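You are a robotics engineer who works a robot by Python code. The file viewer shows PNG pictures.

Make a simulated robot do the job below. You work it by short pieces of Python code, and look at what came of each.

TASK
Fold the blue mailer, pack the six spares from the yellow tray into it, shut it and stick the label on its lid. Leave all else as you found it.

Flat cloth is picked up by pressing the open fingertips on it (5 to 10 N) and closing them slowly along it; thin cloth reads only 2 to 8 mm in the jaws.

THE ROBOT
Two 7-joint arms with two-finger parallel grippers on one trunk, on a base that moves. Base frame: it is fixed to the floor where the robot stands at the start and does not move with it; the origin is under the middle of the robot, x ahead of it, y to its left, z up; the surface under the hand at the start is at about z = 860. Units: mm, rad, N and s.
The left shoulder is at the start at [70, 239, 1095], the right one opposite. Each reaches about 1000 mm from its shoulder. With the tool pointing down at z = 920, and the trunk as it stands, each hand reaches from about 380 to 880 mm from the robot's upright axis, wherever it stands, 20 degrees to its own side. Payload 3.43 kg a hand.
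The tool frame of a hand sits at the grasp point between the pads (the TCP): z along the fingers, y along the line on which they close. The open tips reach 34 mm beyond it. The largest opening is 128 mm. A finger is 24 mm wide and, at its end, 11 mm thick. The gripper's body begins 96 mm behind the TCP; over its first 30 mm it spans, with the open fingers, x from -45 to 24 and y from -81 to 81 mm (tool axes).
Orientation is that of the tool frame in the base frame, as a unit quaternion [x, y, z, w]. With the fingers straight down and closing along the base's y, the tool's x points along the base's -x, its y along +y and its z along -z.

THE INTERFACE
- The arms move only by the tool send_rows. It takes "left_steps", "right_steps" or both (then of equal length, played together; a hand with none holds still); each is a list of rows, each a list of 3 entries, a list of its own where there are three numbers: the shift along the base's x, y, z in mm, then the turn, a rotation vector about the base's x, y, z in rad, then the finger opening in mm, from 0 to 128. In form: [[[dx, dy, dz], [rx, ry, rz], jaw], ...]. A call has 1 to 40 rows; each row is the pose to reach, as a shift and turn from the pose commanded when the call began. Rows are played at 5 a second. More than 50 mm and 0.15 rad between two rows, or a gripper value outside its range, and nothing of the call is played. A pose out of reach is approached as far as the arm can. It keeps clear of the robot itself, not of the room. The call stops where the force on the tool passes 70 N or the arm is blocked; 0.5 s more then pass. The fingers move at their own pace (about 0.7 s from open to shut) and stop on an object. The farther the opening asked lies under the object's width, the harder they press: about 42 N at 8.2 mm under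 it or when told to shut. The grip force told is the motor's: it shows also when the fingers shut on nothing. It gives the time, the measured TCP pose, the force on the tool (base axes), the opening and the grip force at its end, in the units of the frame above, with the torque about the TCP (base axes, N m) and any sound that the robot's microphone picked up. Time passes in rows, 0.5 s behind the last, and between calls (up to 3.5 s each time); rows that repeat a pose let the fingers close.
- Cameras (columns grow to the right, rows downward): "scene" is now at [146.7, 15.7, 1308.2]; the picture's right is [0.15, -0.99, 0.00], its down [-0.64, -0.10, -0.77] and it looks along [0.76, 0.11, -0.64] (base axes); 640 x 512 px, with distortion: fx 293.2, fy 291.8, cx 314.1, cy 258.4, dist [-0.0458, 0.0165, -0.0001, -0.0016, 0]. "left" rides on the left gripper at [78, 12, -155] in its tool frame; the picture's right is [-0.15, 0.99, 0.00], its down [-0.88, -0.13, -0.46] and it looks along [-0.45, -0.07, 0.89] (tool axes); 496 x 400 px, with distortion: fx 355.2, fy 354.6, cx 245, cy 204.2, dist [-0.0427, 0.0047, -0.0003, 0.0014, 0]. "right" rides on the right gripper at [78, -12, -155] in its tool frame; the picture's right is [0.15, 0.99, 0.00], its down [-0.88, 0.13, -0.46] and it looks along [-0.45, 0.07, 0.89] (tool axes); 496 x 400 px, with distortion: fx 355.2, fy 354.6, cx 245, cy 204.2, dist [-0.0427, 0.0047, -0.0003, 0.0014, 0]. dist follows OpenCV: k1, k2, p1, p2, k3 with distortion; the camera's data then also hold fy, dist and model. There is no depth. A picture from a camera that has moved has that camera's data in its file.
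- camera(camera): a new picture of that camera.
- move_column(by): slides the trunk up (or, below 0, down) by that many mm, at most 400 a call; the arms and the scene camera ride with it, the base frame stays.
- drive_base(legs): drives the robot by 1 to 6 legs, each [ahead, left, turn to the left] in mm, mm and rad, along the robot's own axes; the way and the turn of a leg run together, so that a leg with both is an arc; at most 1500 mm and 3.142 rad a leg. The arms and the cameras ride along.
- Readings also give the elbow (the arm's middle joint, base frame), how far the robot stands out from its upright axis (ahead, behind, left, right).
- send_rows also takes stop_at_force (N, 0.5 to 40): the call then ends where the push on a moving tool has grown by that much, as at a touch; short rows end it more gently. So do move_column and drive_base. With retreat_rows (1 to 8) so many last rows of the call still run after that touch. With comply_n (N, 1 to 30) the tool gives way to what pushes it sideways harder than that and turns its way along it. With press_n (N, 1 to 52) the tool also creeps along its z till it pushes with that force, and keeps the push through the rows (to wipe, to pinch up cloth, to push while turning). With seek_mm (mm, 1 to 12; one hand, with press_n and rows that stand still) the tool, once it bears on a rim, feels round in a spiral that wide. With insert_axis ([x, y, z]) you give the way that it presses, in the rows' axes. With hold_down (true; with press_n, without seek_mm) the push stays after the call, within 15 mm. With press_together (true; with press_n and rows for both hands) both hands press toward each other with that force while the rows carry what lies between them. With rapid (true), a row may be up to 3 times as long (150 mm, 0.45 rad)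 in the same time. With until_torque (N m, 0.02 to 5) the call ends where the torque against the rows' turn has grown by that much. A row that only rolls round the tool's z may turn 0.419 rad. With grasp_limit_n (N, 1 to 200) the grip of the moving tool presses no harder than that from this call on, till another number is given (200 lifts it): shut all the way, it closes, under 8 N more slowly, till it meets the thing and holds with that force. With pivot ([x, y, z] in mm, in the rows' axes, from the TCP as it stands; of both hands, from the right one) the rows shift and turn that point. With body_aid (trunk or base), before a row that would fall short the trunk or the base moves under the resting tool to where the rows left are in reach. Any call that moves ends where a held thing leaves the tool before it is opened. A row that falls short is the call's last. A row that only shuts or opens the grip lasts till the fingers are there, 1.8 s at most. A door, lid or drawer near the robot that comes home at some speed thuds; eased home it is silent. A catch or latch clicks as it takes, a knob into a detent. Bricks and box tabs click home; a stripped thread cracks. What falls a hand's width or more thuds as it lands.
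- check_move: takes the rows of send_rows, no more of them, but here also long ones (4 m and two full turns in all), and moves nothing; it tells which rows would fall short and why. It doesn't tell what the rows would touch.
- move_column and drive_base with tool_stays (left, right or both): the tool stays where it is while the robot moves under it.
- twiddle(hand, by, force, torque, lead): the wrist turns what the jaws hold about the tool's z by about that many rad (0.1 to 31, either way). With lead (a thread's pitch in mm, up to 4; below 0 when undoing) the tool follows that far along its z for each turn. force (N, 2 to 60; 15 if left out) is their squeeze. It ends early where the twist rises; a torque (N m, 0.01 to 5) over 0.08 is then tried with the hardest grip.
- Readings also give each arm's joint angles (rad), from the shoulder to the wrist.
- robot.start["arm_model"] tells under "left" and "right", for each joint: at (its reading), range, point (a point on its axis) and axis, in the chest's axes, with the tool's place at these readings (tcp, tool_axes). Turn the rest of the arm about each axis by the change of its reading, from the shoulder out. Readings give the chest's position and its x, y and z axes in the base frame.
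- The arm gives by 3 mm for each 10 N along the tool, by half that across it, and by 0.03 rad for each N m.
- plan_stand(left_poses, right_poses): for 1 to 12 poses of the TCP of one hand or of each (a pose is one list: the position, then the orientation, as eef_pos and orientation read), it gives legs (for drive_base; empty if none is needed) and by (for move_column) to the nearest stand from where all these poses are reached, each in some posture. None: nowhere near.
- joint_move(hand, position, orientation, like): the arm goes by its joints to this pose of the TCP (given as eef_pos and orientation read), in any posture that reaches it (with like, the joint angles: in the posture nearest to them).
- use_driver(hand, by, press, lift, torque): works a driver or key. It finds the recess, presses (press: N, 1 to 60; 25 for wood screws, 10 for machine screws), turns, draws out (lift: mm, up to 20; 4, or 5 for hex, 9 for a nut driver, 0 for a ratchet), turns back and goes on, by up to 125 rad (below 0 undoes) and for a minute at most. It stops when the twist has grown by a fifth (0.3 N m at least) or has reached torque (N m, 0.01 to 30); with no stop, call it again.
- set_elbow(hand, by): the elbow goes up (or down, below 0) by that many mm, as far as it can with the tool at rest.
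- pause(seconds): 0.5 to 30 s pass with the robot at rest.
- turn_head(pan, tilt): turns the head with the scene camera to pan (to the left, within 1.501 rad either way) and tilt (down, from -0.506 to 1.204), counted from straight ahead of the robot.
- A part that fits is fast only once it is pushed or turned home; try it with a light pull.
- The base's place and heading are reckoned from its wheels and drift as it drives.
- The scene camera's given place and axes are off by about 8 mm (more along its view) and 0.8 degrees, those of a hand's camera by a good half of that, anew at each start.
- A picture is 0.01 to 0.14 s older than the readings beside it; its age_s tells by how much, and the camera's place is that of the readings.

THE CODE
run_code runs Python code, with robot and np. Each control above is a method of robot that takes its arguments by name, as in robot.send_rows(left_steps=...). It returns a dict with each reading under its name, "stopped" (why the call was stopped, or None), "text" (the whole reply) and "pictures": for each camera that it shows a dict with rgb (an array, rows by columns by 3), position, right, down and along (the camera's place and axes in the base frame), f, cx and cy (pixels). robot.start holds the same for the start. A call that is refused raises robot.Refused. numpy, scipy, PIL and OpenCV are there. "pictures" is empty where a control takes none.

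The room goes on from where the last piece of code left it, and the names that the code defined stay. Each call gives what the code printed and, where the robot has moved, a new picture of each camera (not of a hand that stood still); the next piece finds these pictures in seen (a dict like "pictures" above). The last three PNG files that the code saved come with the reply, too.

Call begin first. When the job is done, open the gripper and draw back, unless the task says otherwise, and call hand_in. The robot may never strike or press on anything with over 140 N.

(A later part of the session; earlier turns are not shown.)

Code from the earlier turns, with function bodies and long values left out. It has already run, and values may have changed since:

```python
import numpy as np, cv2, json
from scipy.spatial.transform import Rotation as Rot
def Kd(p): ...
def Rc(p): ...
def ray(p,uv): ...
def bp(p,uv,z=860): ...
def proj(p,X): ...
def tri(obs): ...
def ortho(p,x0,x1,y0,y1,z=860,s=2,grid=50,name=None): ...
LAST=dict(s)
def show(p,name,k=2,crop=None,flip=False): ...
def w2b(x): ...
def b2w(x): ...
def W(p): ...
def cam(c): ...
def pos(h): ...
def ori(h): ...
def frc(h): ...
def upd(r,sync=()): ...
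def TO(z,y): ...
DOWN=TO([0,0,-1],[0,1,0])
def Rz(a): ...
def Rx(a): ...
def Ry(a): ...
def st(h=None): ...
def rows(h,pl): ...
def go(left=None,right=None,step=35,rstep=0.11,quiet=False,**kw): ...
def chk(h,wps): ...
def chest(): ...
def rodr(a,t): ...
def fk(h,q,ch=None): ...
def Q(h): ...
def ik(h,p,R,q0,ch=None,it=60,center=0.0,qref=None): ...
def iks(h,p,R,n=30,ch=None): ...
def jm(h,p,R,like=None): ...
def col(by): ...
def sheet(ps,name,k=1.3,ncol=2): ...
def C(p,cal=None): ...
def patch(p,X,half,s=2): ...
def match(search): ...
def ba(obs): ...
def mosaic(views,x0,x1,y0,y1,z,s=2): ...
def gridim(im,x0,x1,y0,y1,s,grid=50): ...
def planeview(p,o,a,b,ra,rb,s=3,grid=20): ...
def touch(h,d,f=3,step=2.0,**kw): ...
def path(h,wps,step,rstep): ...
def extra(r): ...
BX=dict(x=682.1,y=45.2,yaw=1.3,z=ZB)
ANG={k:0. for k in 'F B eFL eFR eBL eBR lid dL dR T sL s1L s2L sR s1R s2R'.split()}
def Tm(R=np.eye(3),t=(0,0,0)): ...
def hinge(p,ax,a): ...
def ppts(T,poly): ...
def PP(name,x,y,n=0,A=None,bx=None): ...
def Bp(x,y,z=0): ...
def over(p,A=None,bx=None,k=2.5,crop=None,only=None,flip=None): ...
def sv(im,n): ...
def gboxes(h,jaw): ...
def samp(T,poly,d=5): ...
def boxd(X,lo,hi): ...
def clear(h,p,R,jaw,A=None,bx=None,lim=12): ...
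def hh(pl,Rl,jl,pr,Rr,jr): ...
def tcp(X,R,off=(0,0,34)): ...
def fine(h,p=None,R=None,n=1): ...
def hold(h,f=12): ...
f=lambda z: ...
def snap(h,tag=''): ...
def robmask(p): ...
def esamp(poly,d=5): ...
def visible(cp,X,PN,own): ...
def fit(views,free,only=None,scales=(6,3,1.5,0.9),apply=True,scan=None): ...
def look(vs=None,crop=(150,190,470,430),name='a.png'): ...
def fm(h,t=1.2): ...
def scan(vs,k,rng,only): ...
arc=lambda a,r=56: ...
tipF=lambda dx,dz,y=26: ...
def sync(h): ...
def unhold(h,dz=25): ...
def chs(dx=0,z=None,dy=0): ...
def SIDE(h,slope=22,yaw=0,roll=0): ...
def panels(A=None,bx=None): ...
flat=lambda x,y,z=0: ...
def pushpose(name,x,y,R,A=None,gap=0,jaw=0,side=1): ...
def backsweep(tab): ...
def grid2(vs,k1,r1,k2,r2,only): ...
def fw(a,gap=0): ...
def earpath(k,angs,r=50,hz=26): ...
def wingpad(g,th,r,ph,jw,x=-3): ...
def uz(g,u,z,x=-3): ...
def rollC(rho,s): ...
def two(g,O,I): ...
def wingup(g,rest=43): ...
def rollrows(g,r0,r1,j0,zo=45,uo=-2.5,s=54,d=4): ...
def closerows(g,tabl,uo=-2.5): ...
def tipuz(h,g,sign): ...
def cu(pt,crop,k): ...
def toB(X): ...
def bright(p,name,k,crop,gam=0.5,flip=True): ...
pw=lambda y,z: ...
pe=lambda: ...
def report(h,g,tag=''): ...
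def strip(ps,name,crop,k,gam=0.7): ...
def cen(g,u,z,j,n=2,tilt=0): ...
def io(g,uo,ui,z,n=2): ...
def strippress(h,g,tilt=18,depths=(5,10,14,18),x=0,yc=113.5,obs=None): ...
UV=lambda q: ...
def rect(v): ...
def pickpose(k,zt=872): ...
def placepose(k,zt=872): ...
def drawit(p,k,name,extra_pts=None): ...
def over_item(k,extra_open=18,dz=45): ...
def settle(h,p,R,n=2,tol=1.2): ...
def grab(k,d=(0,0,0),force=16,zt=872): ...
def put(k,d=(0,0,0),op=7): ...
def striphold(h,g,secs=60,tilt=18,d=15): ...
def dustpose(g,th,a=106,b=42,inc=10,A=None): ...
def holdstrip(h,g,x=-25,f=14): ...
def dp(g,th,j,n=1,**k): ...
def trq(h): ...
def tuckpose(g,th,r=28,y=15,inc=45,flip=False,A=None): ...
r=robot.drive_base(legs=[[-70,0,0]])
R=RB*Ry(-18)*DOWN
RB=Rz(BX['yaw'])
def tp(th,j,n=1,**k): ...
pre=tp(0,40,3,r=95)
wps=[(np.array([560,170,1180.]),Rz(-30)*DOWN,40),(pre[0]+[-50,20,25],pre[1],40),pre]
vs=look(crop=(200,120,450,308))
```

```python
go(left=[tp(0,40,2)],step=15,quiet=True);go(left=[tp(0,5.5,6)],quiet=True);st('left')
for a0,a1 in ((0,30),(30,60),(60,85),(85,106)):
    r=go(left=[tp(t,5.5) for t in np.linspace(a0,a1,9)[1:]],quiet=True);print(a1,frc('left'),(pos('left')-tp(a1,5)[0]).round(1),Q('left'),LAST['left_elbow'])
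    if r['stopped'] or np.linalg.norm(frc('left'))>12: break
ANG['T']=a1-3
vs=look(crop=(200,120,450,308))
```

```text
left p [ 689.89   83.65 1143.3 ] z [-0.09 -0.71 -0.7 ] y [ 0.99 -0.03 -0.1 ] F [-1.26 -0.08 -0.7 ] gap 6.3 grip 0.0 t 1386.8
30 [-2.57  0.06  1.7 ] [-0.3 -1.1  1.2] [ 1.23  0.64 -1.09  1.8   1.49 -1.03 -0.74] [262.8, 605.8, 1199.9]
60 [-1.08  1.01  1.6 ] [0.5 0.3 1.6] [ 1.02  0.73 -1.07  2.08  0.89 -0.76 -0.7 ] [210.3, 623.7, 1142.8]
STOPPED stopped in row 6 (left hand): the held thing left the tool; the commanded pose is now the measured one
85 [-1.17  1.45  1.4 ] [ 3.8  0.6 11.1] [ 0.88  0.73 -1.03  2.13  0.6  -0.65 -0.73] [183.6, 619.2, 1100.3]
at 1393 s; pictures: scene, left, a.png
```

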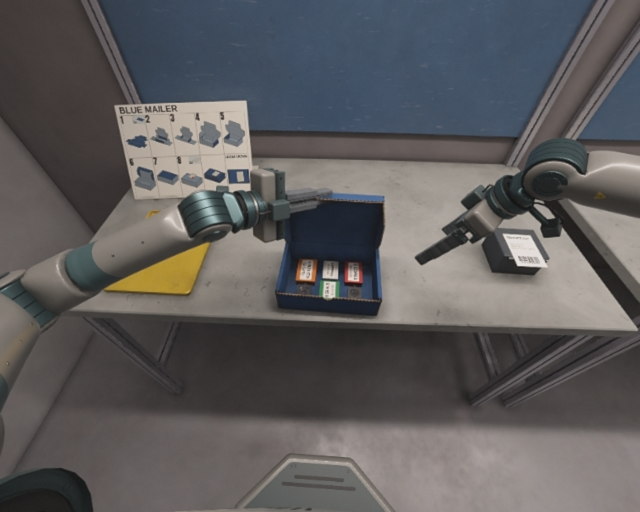

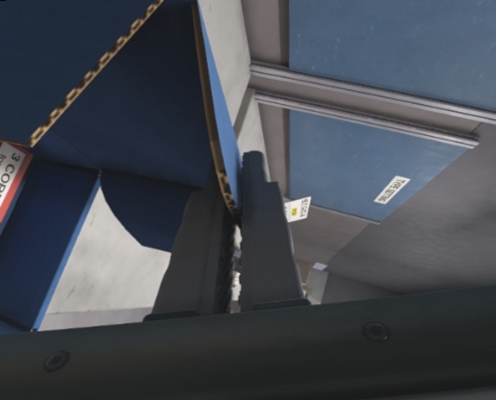

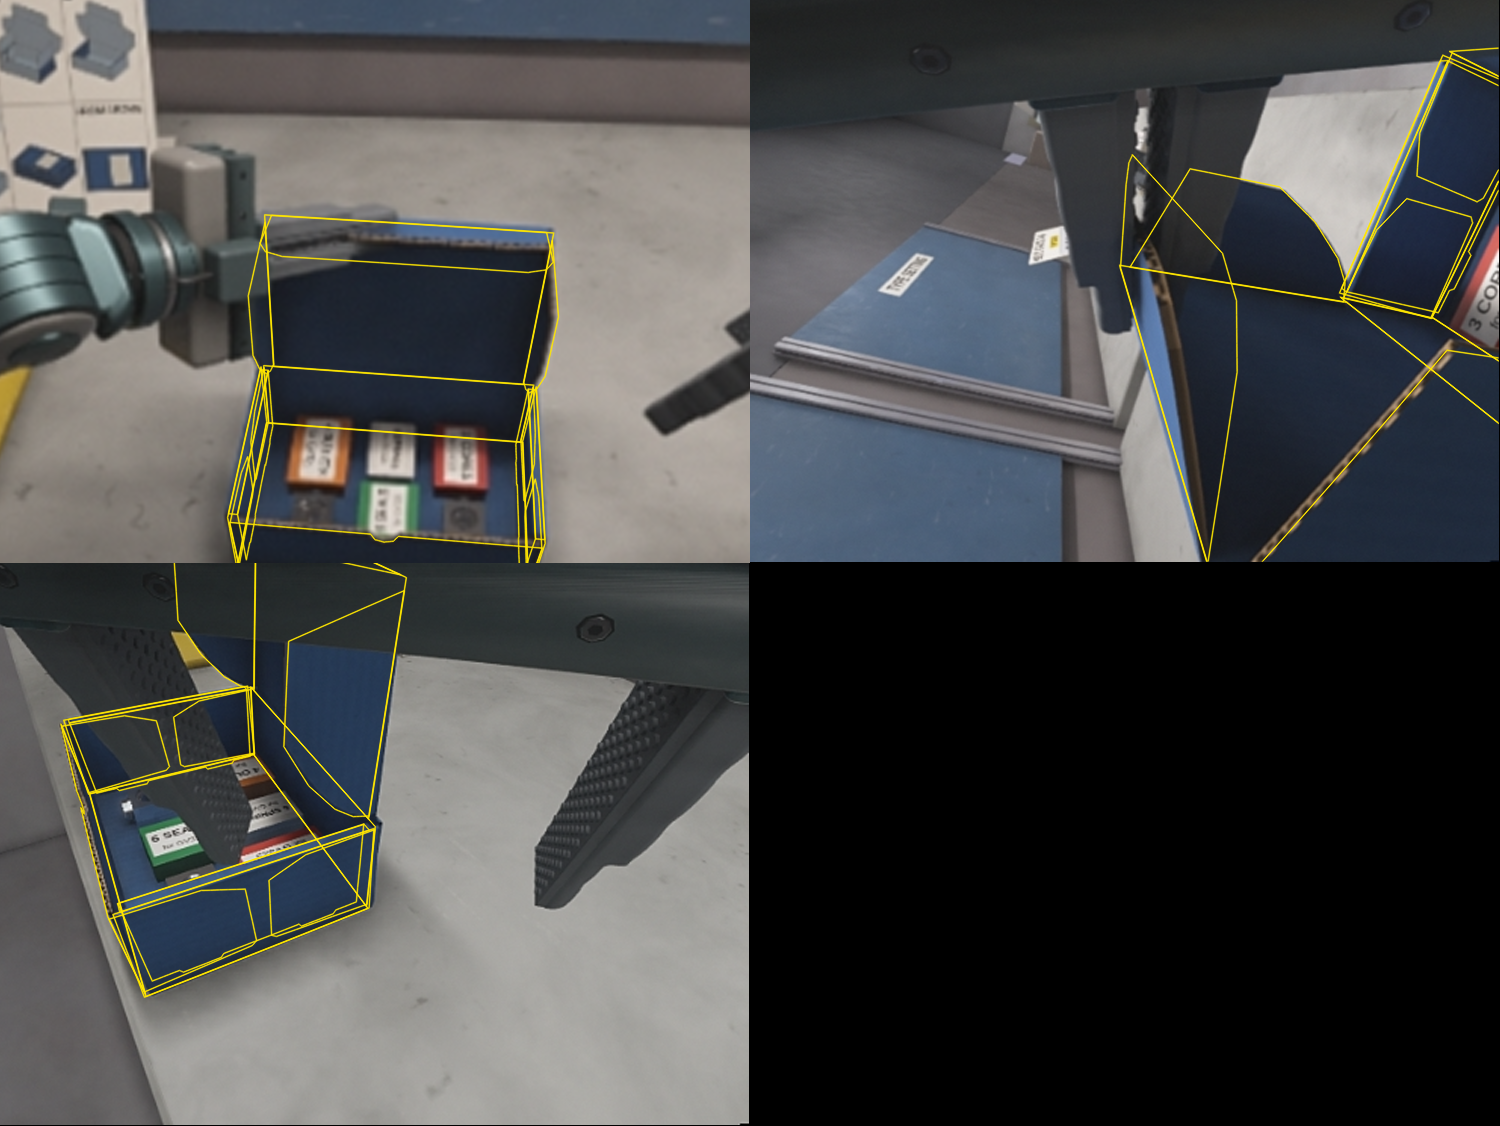

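```python
def curT(): return min(np.arange(0,120,0.5),key=lambda t:(tuckpose(1,t)[1]*ori('left').inv()).magnitude())
for i in range(5):
    t0=curT()
    if t0>105: break
    r=go(left=[tp(t,5.5) for t in np.linspace(t0,107,max(3,int((107-t0)/3)))[1:]],quiet=True);print(t0,curT(),frc('left'),Q('left'),LAST['left_elbow'])
    if np.linalg.norm(frc('left'))>12: break
vs=[snap('scene'),snap('left')]
upd(robot.pause(seconds=8))
go(left=[tp(t,j) for t,j in ((103,9),(99,12),(95,15),(91,18),(87,21),(83,24),(79,27),(75,30))]+[tp(75,30,3)],quiet=True);print(frc('left'))
ANG['T']=103;print(fit(vs,['T','lid'],only=['T','lid','dL','dR'],scales=(3,2,1.5,0.9)))
v2=[snap('scene'),snap('left')];ANG['T']=72;print(fit(v2,['T','lid'],only=['T','lid','dL','dR'],scales=(3,2,1.5,0.9)))
look(v2,crop=(200,120,450,308))
```

```text
72.5 107.0 [-1.59  0.63  2.6 ] [ 0.49  0.61 -0.83  1.99 -0.01 -0.15 -0.94] [114.0, 563.8, 994.3]
[0.32 0.02 0.3 ]
{'T': 101.5, 'lid': -3.6}
({'T': np.float64(101.5), 'lid': np.float64(-3.6250000000000004)}, {})
{'T': 83.7, 'lid': -4.8}
({'T': np.float64(83.7), 'lid': np.float64(-4.85)}, {})
at 1406 s; pictures: scene, left, a.png
```

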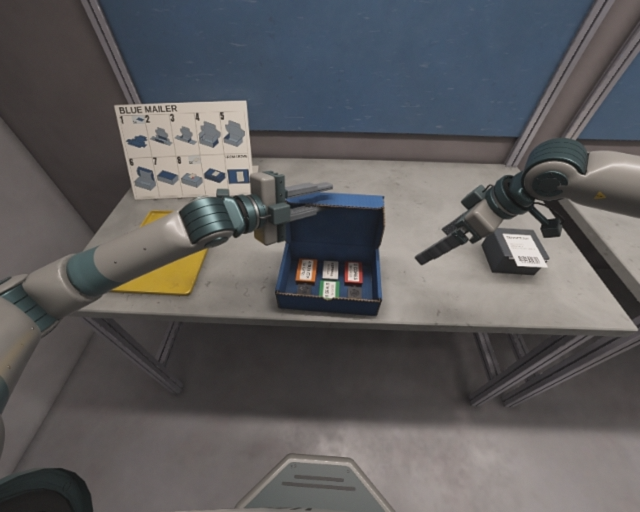

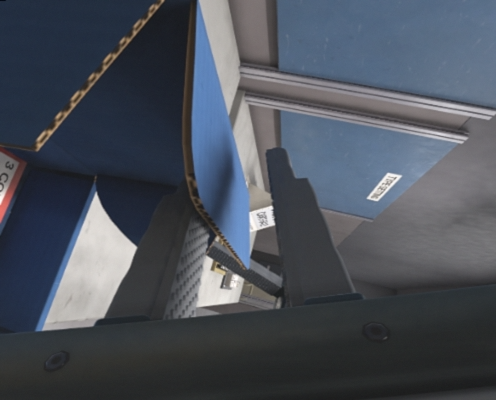

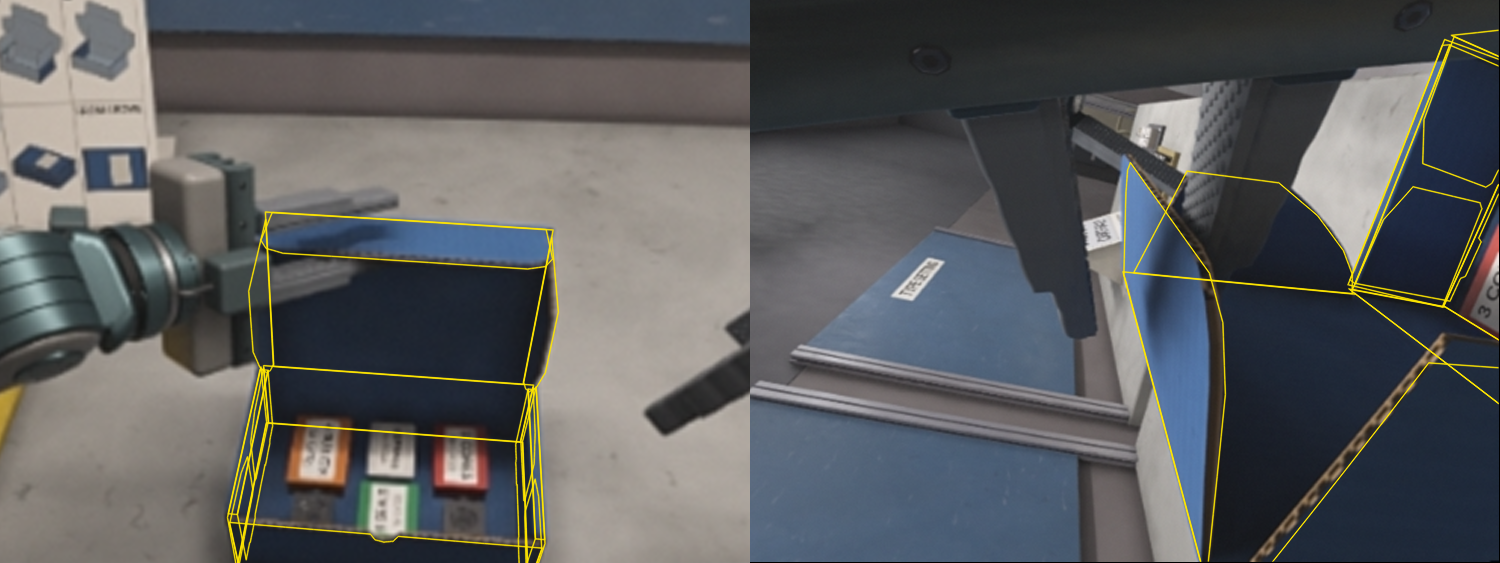

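```python
ANG['lid']=-3.5
go(left=[tp(84,40,4)],quiet=True)
upd(robot.pause(seconds=2))
v2=[snap('scene'),snap('left')];ANG['T']=82;print(fit(v2,['T','lid'],only=['T','lid','dL','dR'],scales=(3,2,1.5,0.9)))
look(v2,crop=(200,120,450,308))
```

```text
{'T': 81.2, 'lid': -4.3}
({'T': np.float64(81.175), 'lid': np.float64(-4.325)}, {})
at 1410 s; pictures: scene, left, a.png
```

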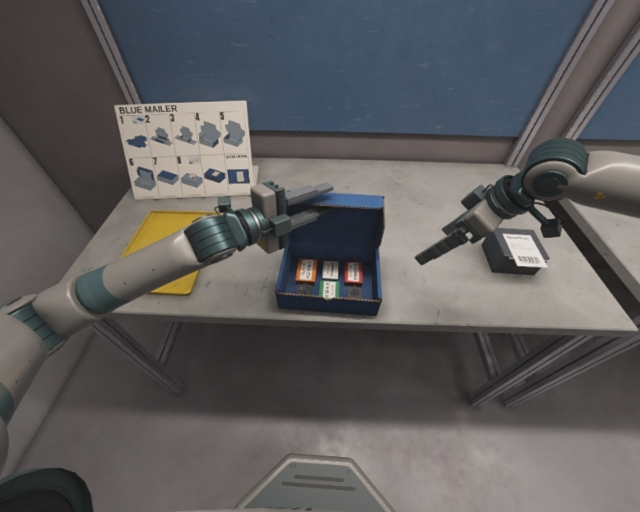

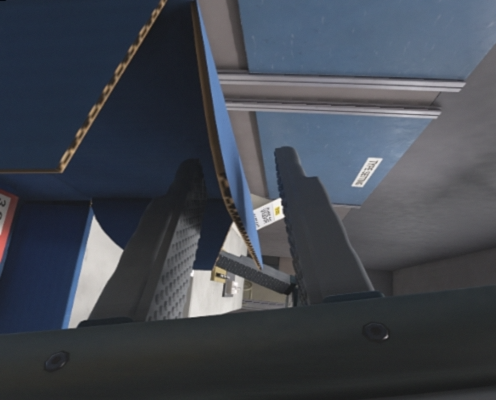

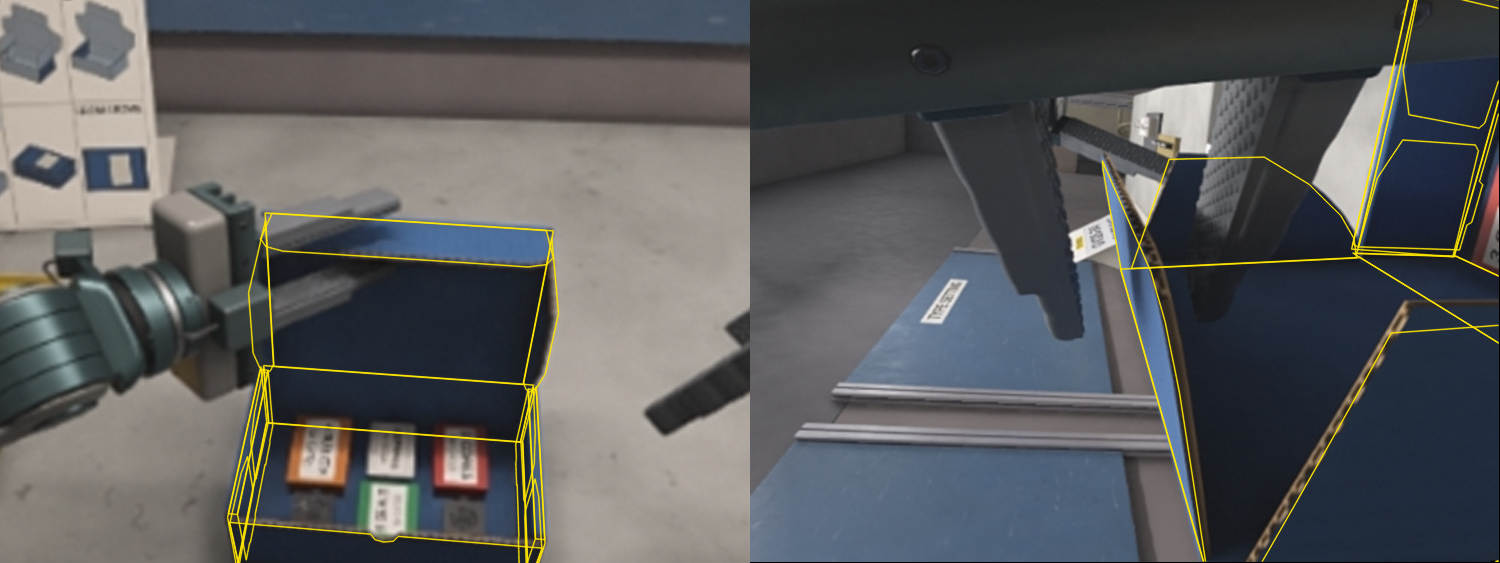

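```python
ANG.update(T=82,lid=-4)
go(left=[tp(83,40,2,r=100,y=25)],step=20,quiet=True);print(frc('left'))
def RL(lam): return RB*Rx(-15)*Ry(np.interp(lam,[-4,25,60,95],[12,8,0,0]))*DOWN
def lidw(lam,gap=0,n=1,a=120,y=25):
    R=RL(lam);return (pushpose('lid',154.5+a,y,R,{'lid':lam},gap),R,0,n)
RR=RB*Rx(15)*Ry(-25)*DOWN
def tkw(lam,T,gap=0,n=1,r=37,y=-20):
    return (pushpose('T',307.5+r,y,RR,{'lid':lam,'T':T},gap),RR,0,n)
q=np.array([1.4,.5,-1.4,1.5,1.5,-1.5,1.3])
for lam in (-4,20,40,60,72,92):
    w=lidw(lam);q,e,a=ik('left',w[0],w[1],q,it=100,center=0.1,qref=q.copy());print(lam,w[0].round(),q.round(2),round(e,1),clear('left',w[0],w[1],0,{'lid':lam},lim=10))
q=Q('right')
for lam,T,gap in ((58,82,20),(58,82,0),(60,101,0),(72,101,0)):
    w=tkw(lam,T,gap);l=lidw(lam);q,e,a=ik('right',w[0],w[1],q,it=100,center=0.1,qref=q.copy());print(lam,T,w[0].round(),q.round(2),round(e,1),clear('right',w[0],w[1],0,{'lid':lam,'T':T},lim=12),hh(l[0],l[1],0,w[0],w[1],0))
```

```text
[0.25 0.55 0.4 ]
-4 [ 703.   78. 1088.] [ 1.47  0.21 -1.32  0.99  1.7  -1.69  0.74] 0.1 {'lid': (3.1, 'f-'), 'T': (6.1, 'f-')}
20 [ 651.   80. 1090.] [ 1.44  0.34 -1.31  1.35  1.68 -1.62  0.96] 0.0 {'lid': (3.6, 'f+')}
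40 [ 608.   81. 1075.] [ 1.4   0.42 -1.32  1.61  1.61 -1.55  1.12] 0.0 {'lid': (3.1, 'f+')}
60 [ 573.   82. 1046.] [ 1.35  0.48 -1.35  1.8   1.49 -1.48  1.26] 0.0 {'lid': (3.3, 'f+')}
72 [ 559.   82. 1023.] [ 1.31  0.49 -1.37  1.85  1.45 -1.45  1.29] 0.0 {'lid': (3.0, 'f+')}
92 [548.  83. 979.] [ 1.25  0.5  -1.41  1.86  1.37 -1.4   1.29] 0.0 {'lid': (3.0, 'f+')}
58 82 [ 478.   23. 1048.] [ 1.34  0.47 -1.5   2.38 -2.23  1.61 -1.2 ] 0.1 {} (63.5, 'f-', 'f+')
58 82 [ 493.   23. 1034.] [ 1.32  0.48 -1.51  2.33 -2.26  1.57 -1.24] 0.0 {'T': (4.1, 'f-')} (50.5, 'f-', 'f+')
60 101 [ 497.   22. 1021.] [ 1.3   0.48 -1.53  2.31 -2.29  1.55 -1.25] 0.0 {'T': (3.3, 'f-')} (47.4, 'f-', 'f+')
72 101 [489.  23. 988.] [ 1.24  0.48 -1.58  2.31 -2.38  1.53 -1.24] 0.0 {'T': (3.5, 'f-')} (47.8, 'f-', 'f+')
at 1411 s; pictures: scene, left
```

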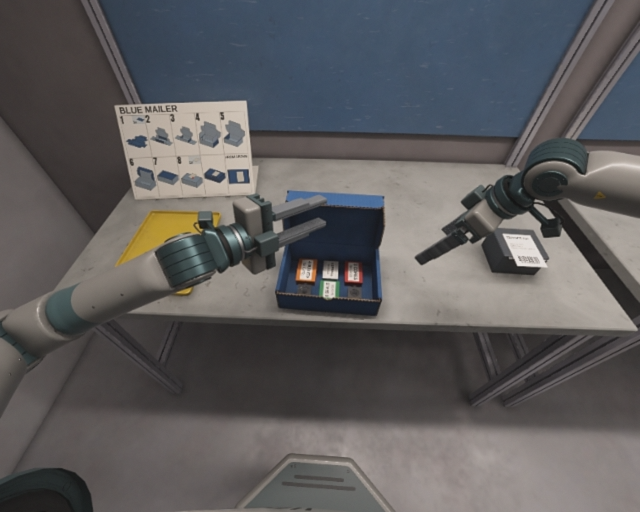

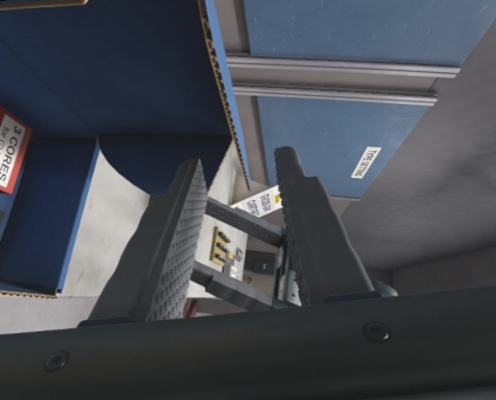

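```python
w=lidw(-4,18)
wps=[(np.array([560,130,1170.]),tp(50,0)[1],40),(np.array([580,130,1200.]),Rz(-30)*RL(30),20),(np.array([w[0][0],w[0][1],1175.]),w[1],0),lidw(-4,18,3)]
chk('left',wps);go(left=wps);settle('left',*w[:2]);print(Q('left'))
for a0,a1 in ((-4,10),(10,22),(22,34)):
    go(left=[lidw(t) for t in np.linspace(a0,a1,5)],quiet=True,stop_at_force=6);print(a1,frc('left'))
ANG['lid']=a1
vs=[snap('scene'),snap('left'),snap('right')]
print(fit(vs,['lid','T','dL','dR'],only=['T','lid','dL','dR'],scales=(3,2,1.5,0.9)))
look(vs,crop=(200,150,450,338))
```

```text
every row is in reach
left p [ 721.42   76.51 1088.  ] z [-0.22 -0.24 -0.95] y [ 0.03  0.97 -0.26] F [ 0.14 -0.24  0.  ] gap 0.0 grip 28.9 t 1417.8
[ 1.5   0.2  -1.42  0.94  1.77 -1.62  0.7 ]
10 [ 1.23 -0.43  0.1 ]
22 [ 2.38 -0.01  0.3 ]
34 [ 1.36  0.05 -0.5 ]
{'lid': 31.8, 'T': 77.0, 'dL': 83.3, 'dR': 86.8}
({'lid': np.float64(31.75), 'T': np.float64(76.975), 'dL': np.float64(83.3), 'dR': np.float64(86.75)}, {})
at 1426 s; pictures: scene, left, a.png
```

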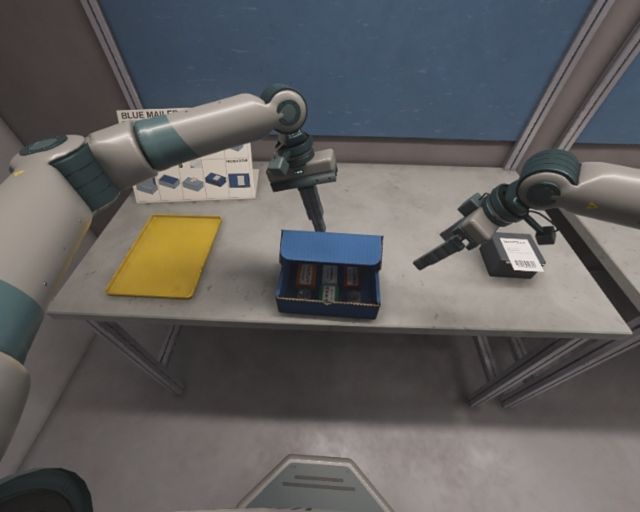

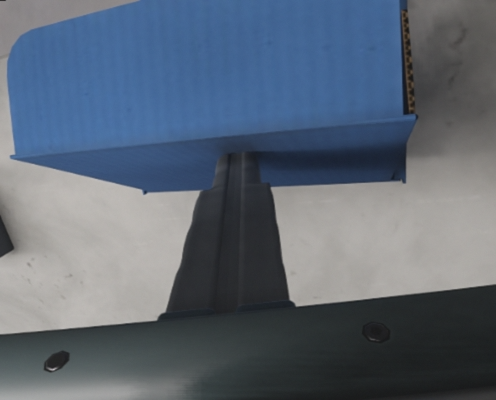

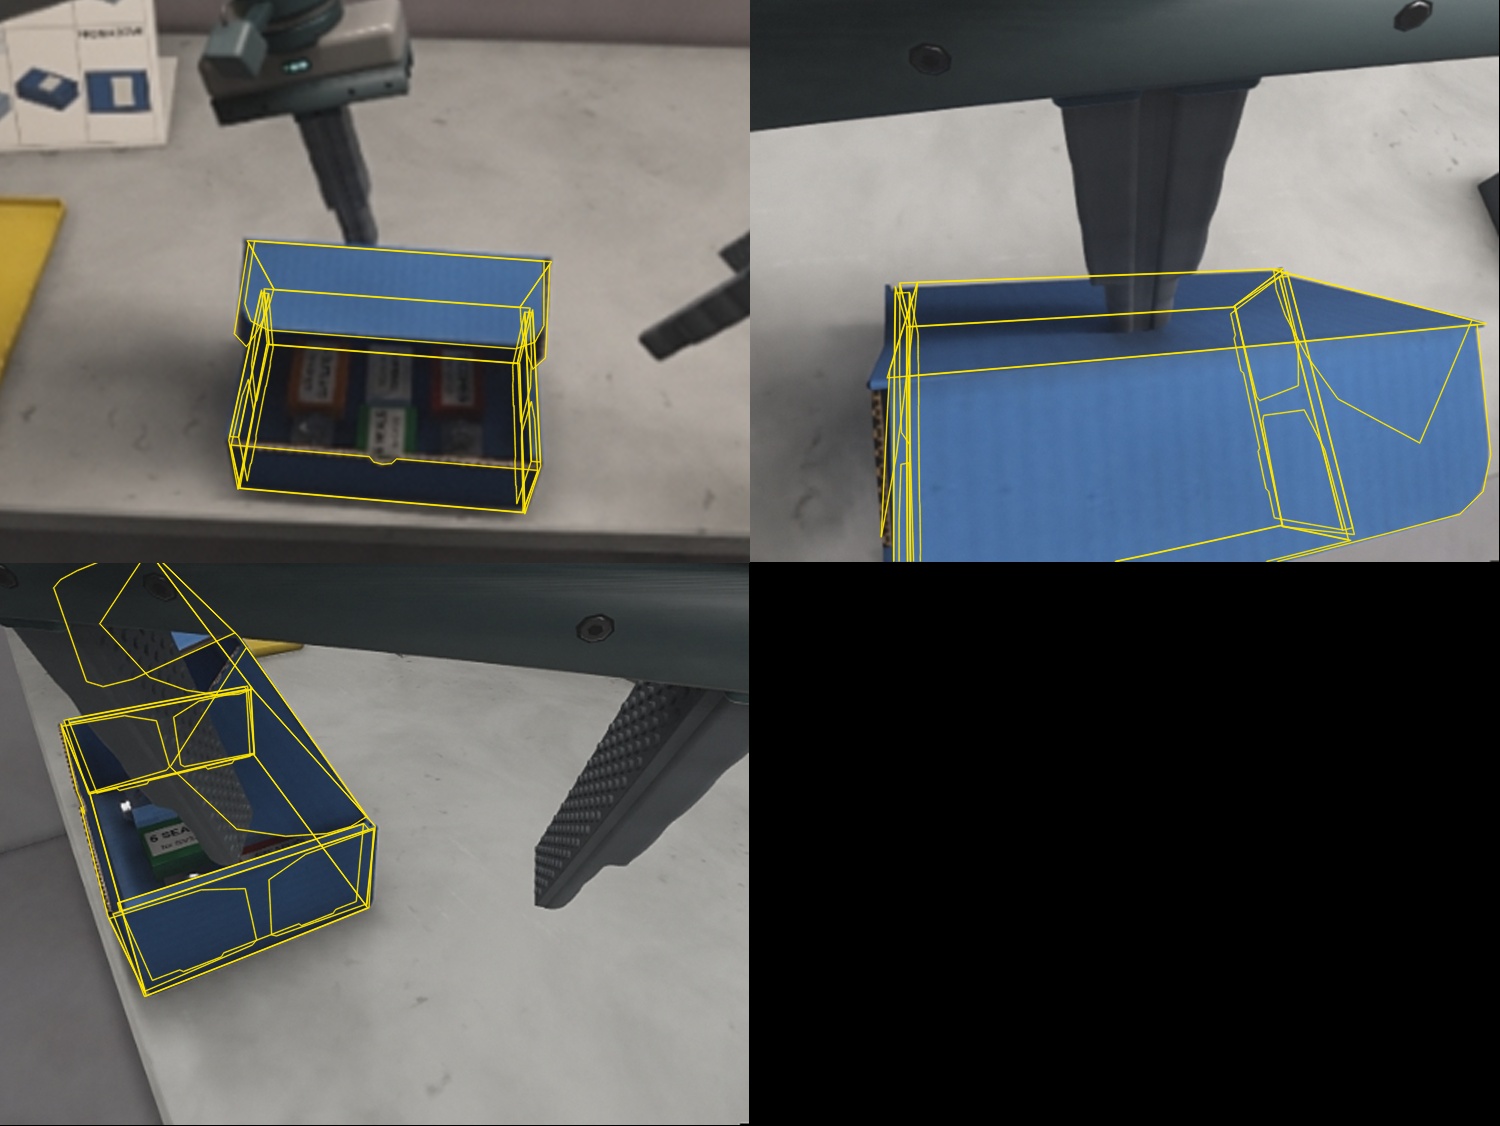

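```python
ANG.update(dL=87,dR=87,T=80)
for a0,a1 in ((34,42),(42,50),(50,58)):
    r=go(left=[lidw(t) for t in np.linspace(a0,a1,4)[1:]],quiet=True,stop_at_force=5);print(a1,frc('left'))
    if r['stopped']:break
ANG['lid']=a1-2
go(right=[(np.array([500,-130,1040.]),Rz(40)*Ry(-25)*DOWN,128,3)],quiet=True)
vs=[snap('scene'),snap('left'),snap('right')]
print(fit(vs,['lid','T'],only=['T','lid','dL','dR'],scales=(3,2,1.5,0.9)))
look(vs,crop=(240,200,420,335))
bright(vs[2],'b.png',2.4,(0,0,496,330),0.6);bright(vs[0],'c.png',8,(265,215,395,325),0.5,flip=False)
```

```text
42 [ 2.3  -1.85  0.9 ]
50 [ 2.04 -1.27  1.6 ]
58 [2.8  0.39 0.5 ]
{'lid': 56.5, 'T': 73.6}
({'lid': np.float64(56.5), 'T': np.float64(73.625)}, {})
at 1432 s; pictures: scene, right, left, a.png, b.png, c.png
```

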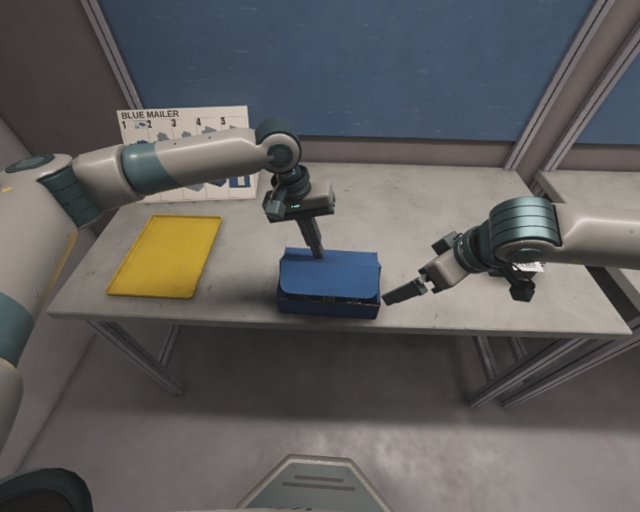

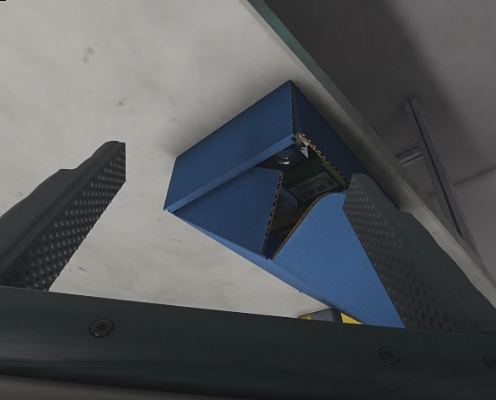

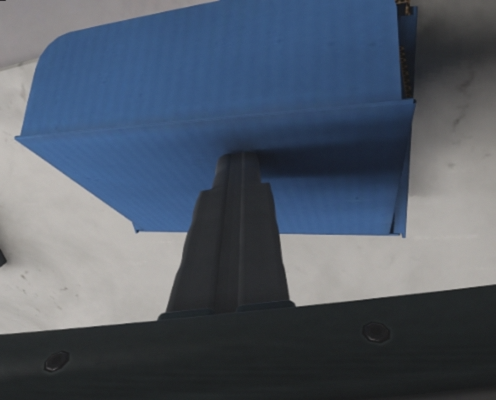

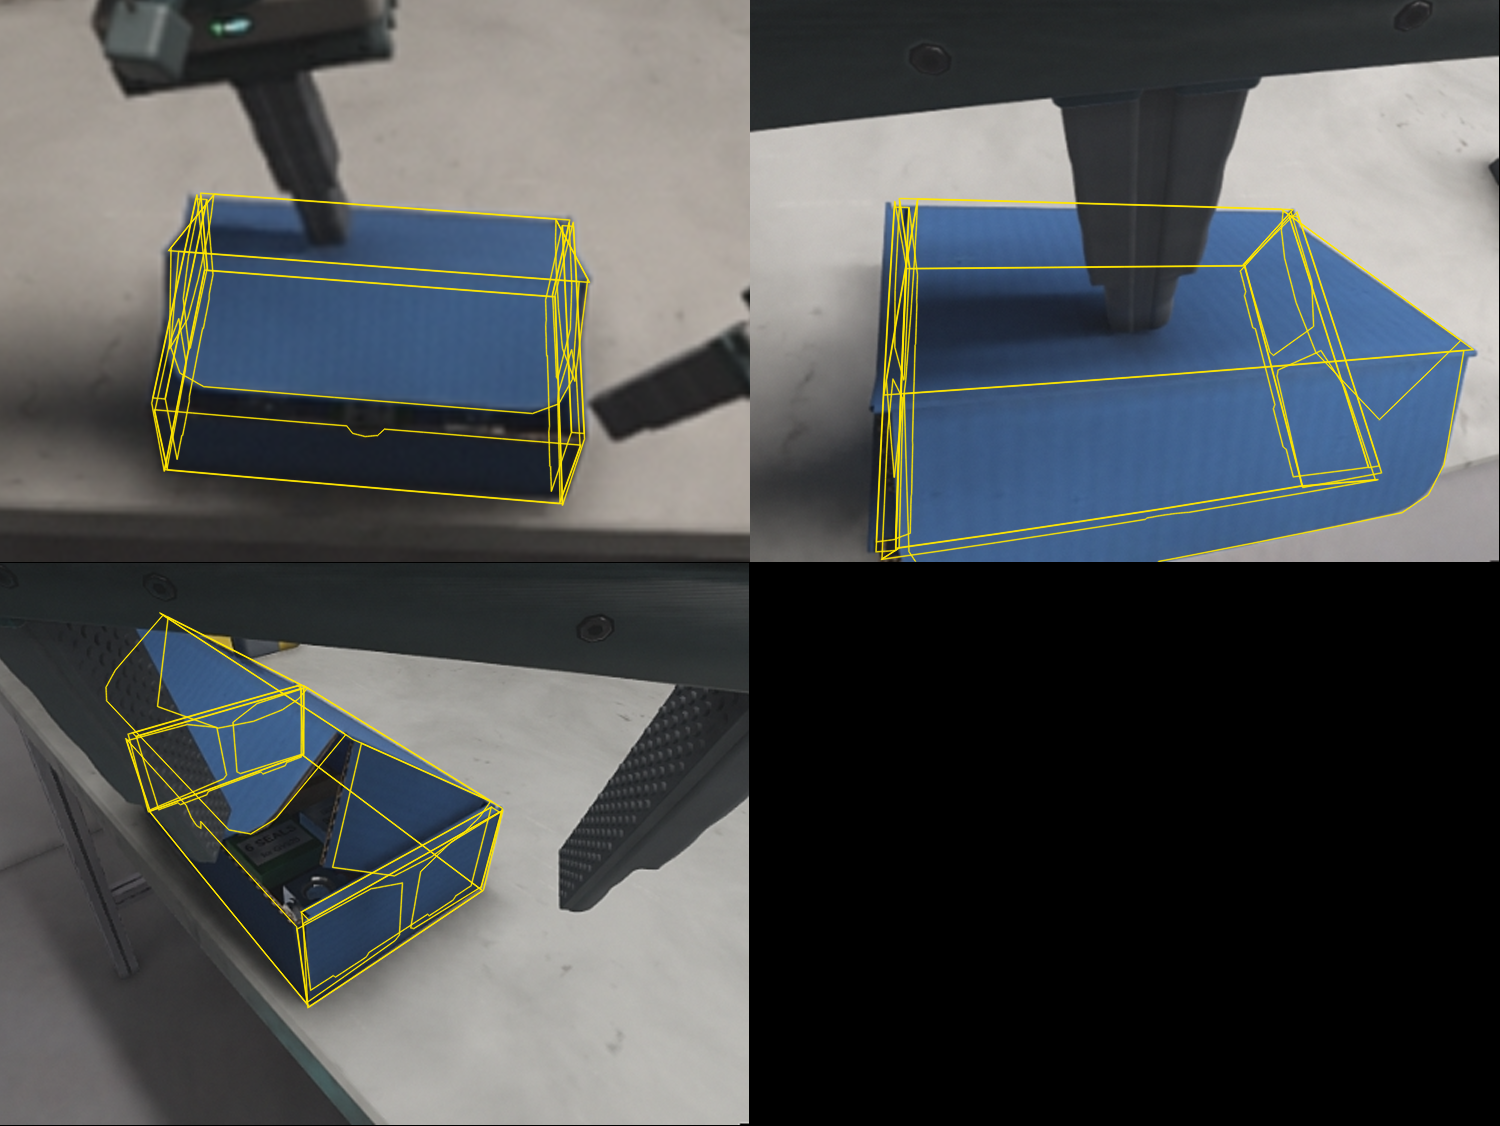

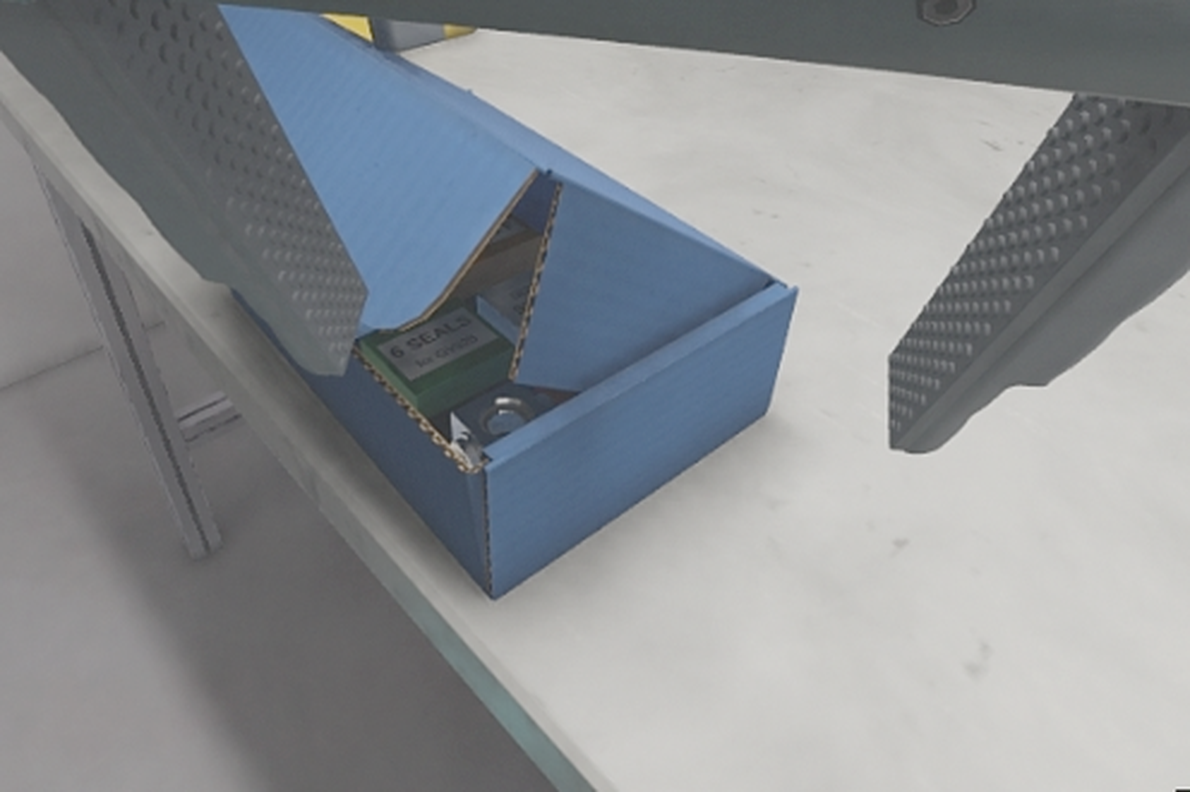

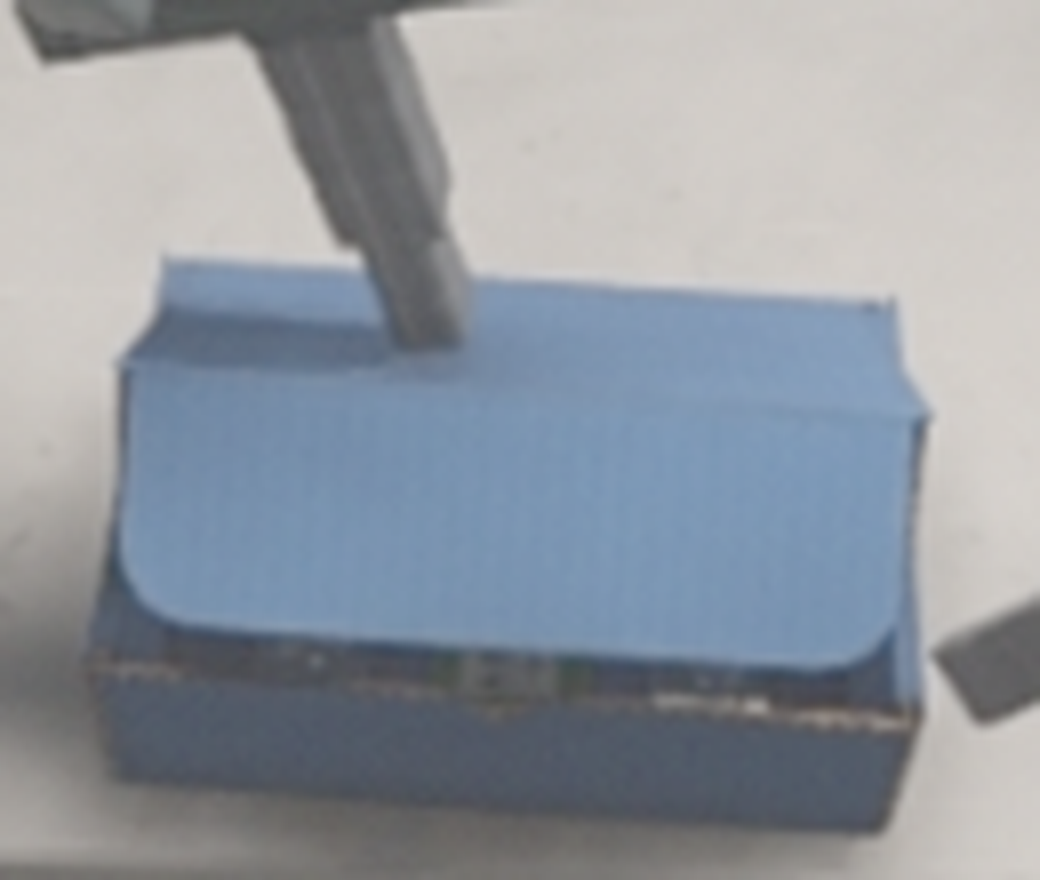

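```python
ANG.update(B=89.5,lid=55,T=76)
print(fit(vs,['x','y','yaw','B','lid','T','F'],only=['T','lid','dR','B','F','sR','s1R','s1L','sL'],scales=(2,1.5,0.9)))
look(vs,crop=(240,200,420,335))
print(toB(pos('left')+ori('left').apply([0,0,34])),toB(lidw(ANG['lid'])[0]+RL(58).apply([0,0,34])))
```

```text
{'x': 583.9, 'y': 50.5, 'yaw': -1.3, 'B': 90.0, 'lid': 53.0, 'T': 77.0, 'F': 93.4}
({'B': np.float64(90.0), 'lid': np.float64(53.0), 'T': np.float64(77.0), 'F': np.float64(93.4)}, {'x': np.float64(583.9499999999999), 'y': np.float64(50.525), 'yaw': np.float64(-1.3449999999999998)})
[-10.3  24.  151.9] [ -9.   24.9 157.4]
at 1432 s; pictures: a.png
```

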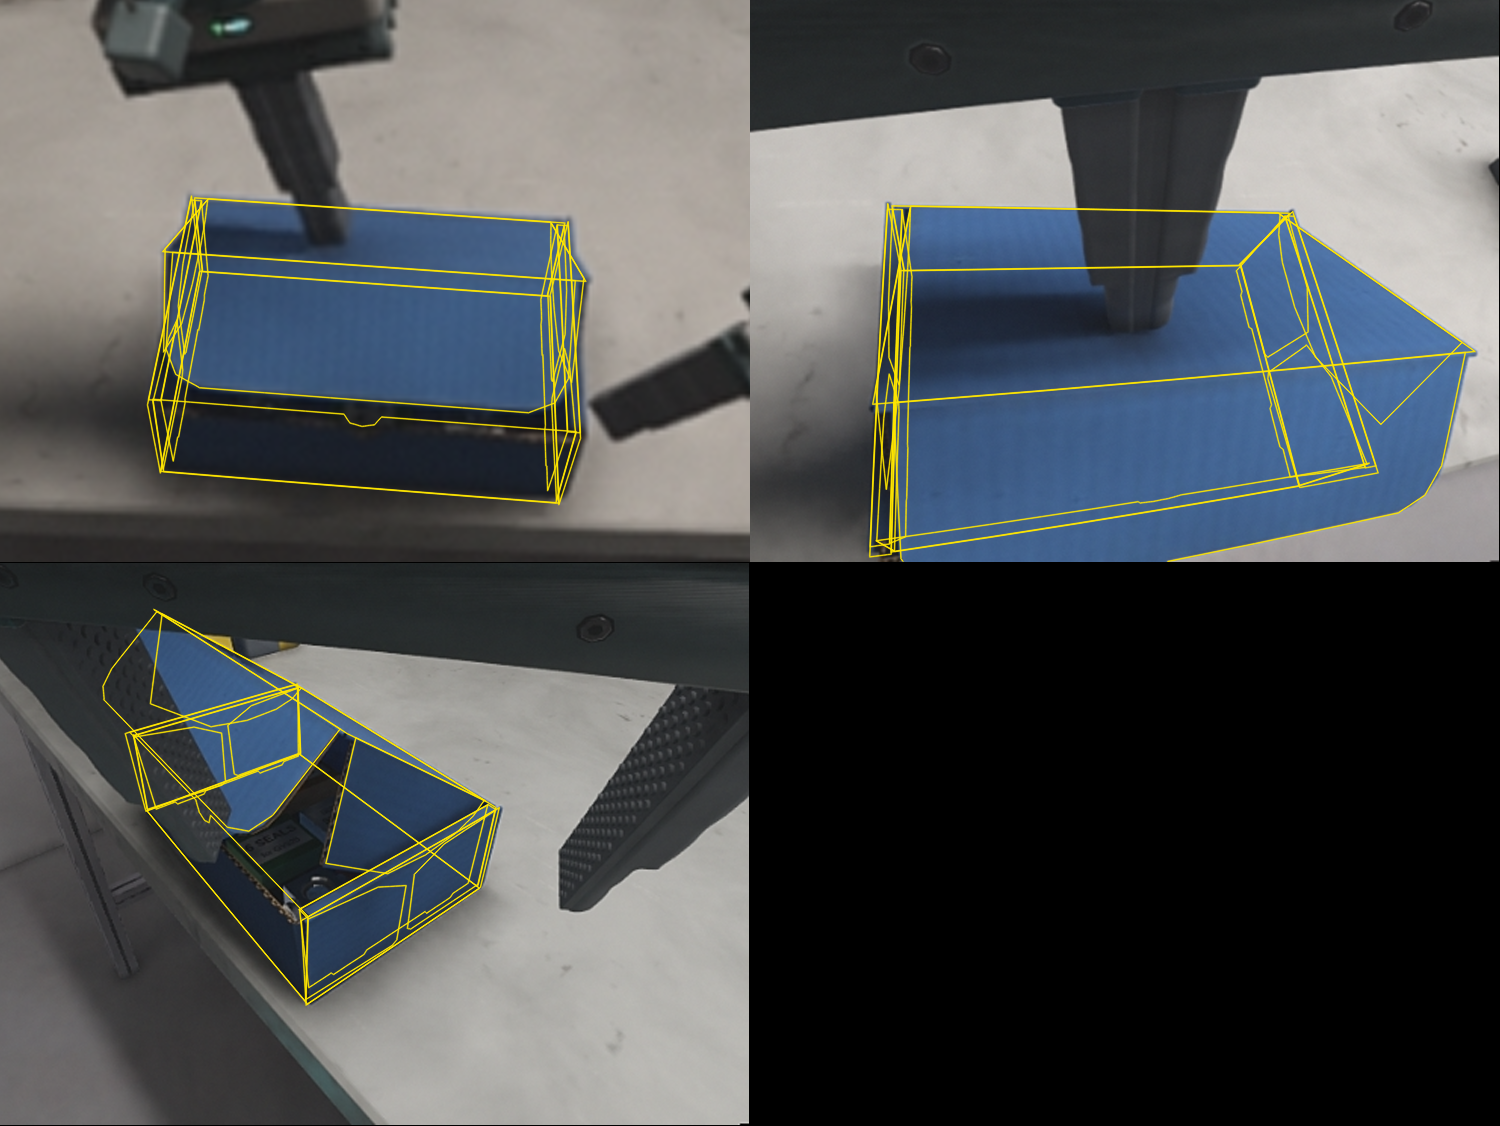

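```python
ANG.update(F=87.5,B=90,lid=53.5,T=77);BX.update(y=49.6,yaw=-1.5);RB=Rz(BX['yaw']);RR=RB*Rx(15)*Ry(-25)*DOWN
w=tkw(53.5,77,22,3)
wps=[(np.array([470,-70,1070.]),RR,30),w]
print(clear('right',wps[0][0],RR,30,lim=25),clear('right',w[0],RR,0,lim=25))
go(right=wps);settle('right',*w[:2])
seq=[(53.5,77),(54,82),(55,87),(56,92),(57,97),(58,101),(59,105)]
r=go(right=[tkw(l,t,-3) for l,t in seq],left=[lidw(l,-3.8,y=24) for l,t in seq],step=6,quiet=True,stop_at_force=8);st()
ANG.update(lid=59,T=104)
vs=[snap('scene'),snap('left'),snap('right')]
print(fit(vs,['lid','T'],only=['T','lid'],scales=(3,2,1.5,0.9)))
look(vs,crop=(240,200,420,335))
bright(vs[2],'b.png',2.4,(0,0,496,330),0.6)
```

```text
{} {}
right p [ 476.91   24.83 1062.7 ] z [ 0.43  0.23 -0.88] y [0.02 0.97 0.26] F [-0.34 -0.12  0.3 ] gap 0.3 grip 32.5 t 1434.7
   off target by 3.9 mm 0.005 rad
left p [ 564.19   84.5  1037.6 ] z [-0.01 -0.26 -0.96] y [ 0.02  0.96 -0.27] F [-0.19  0.05 -0.5 ] gap 0.0 grip 29.0 t 1438.8
right p [ 496.93   24.99 1014.2 ] z [ 0.43  0.22 -0.88] y [0.03 0.97 0.26] F [-2.09 -0.07  1.4 ] gap 0.3 grip 32.8 t 1438.8
{'lid': 63.1, 'T': 90.6}
({'lid': np.float64(63.1), 'T': np.float64(90.575)}, {})
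at 1439 s; pictures: scene, right, left, a.png, b.png
```

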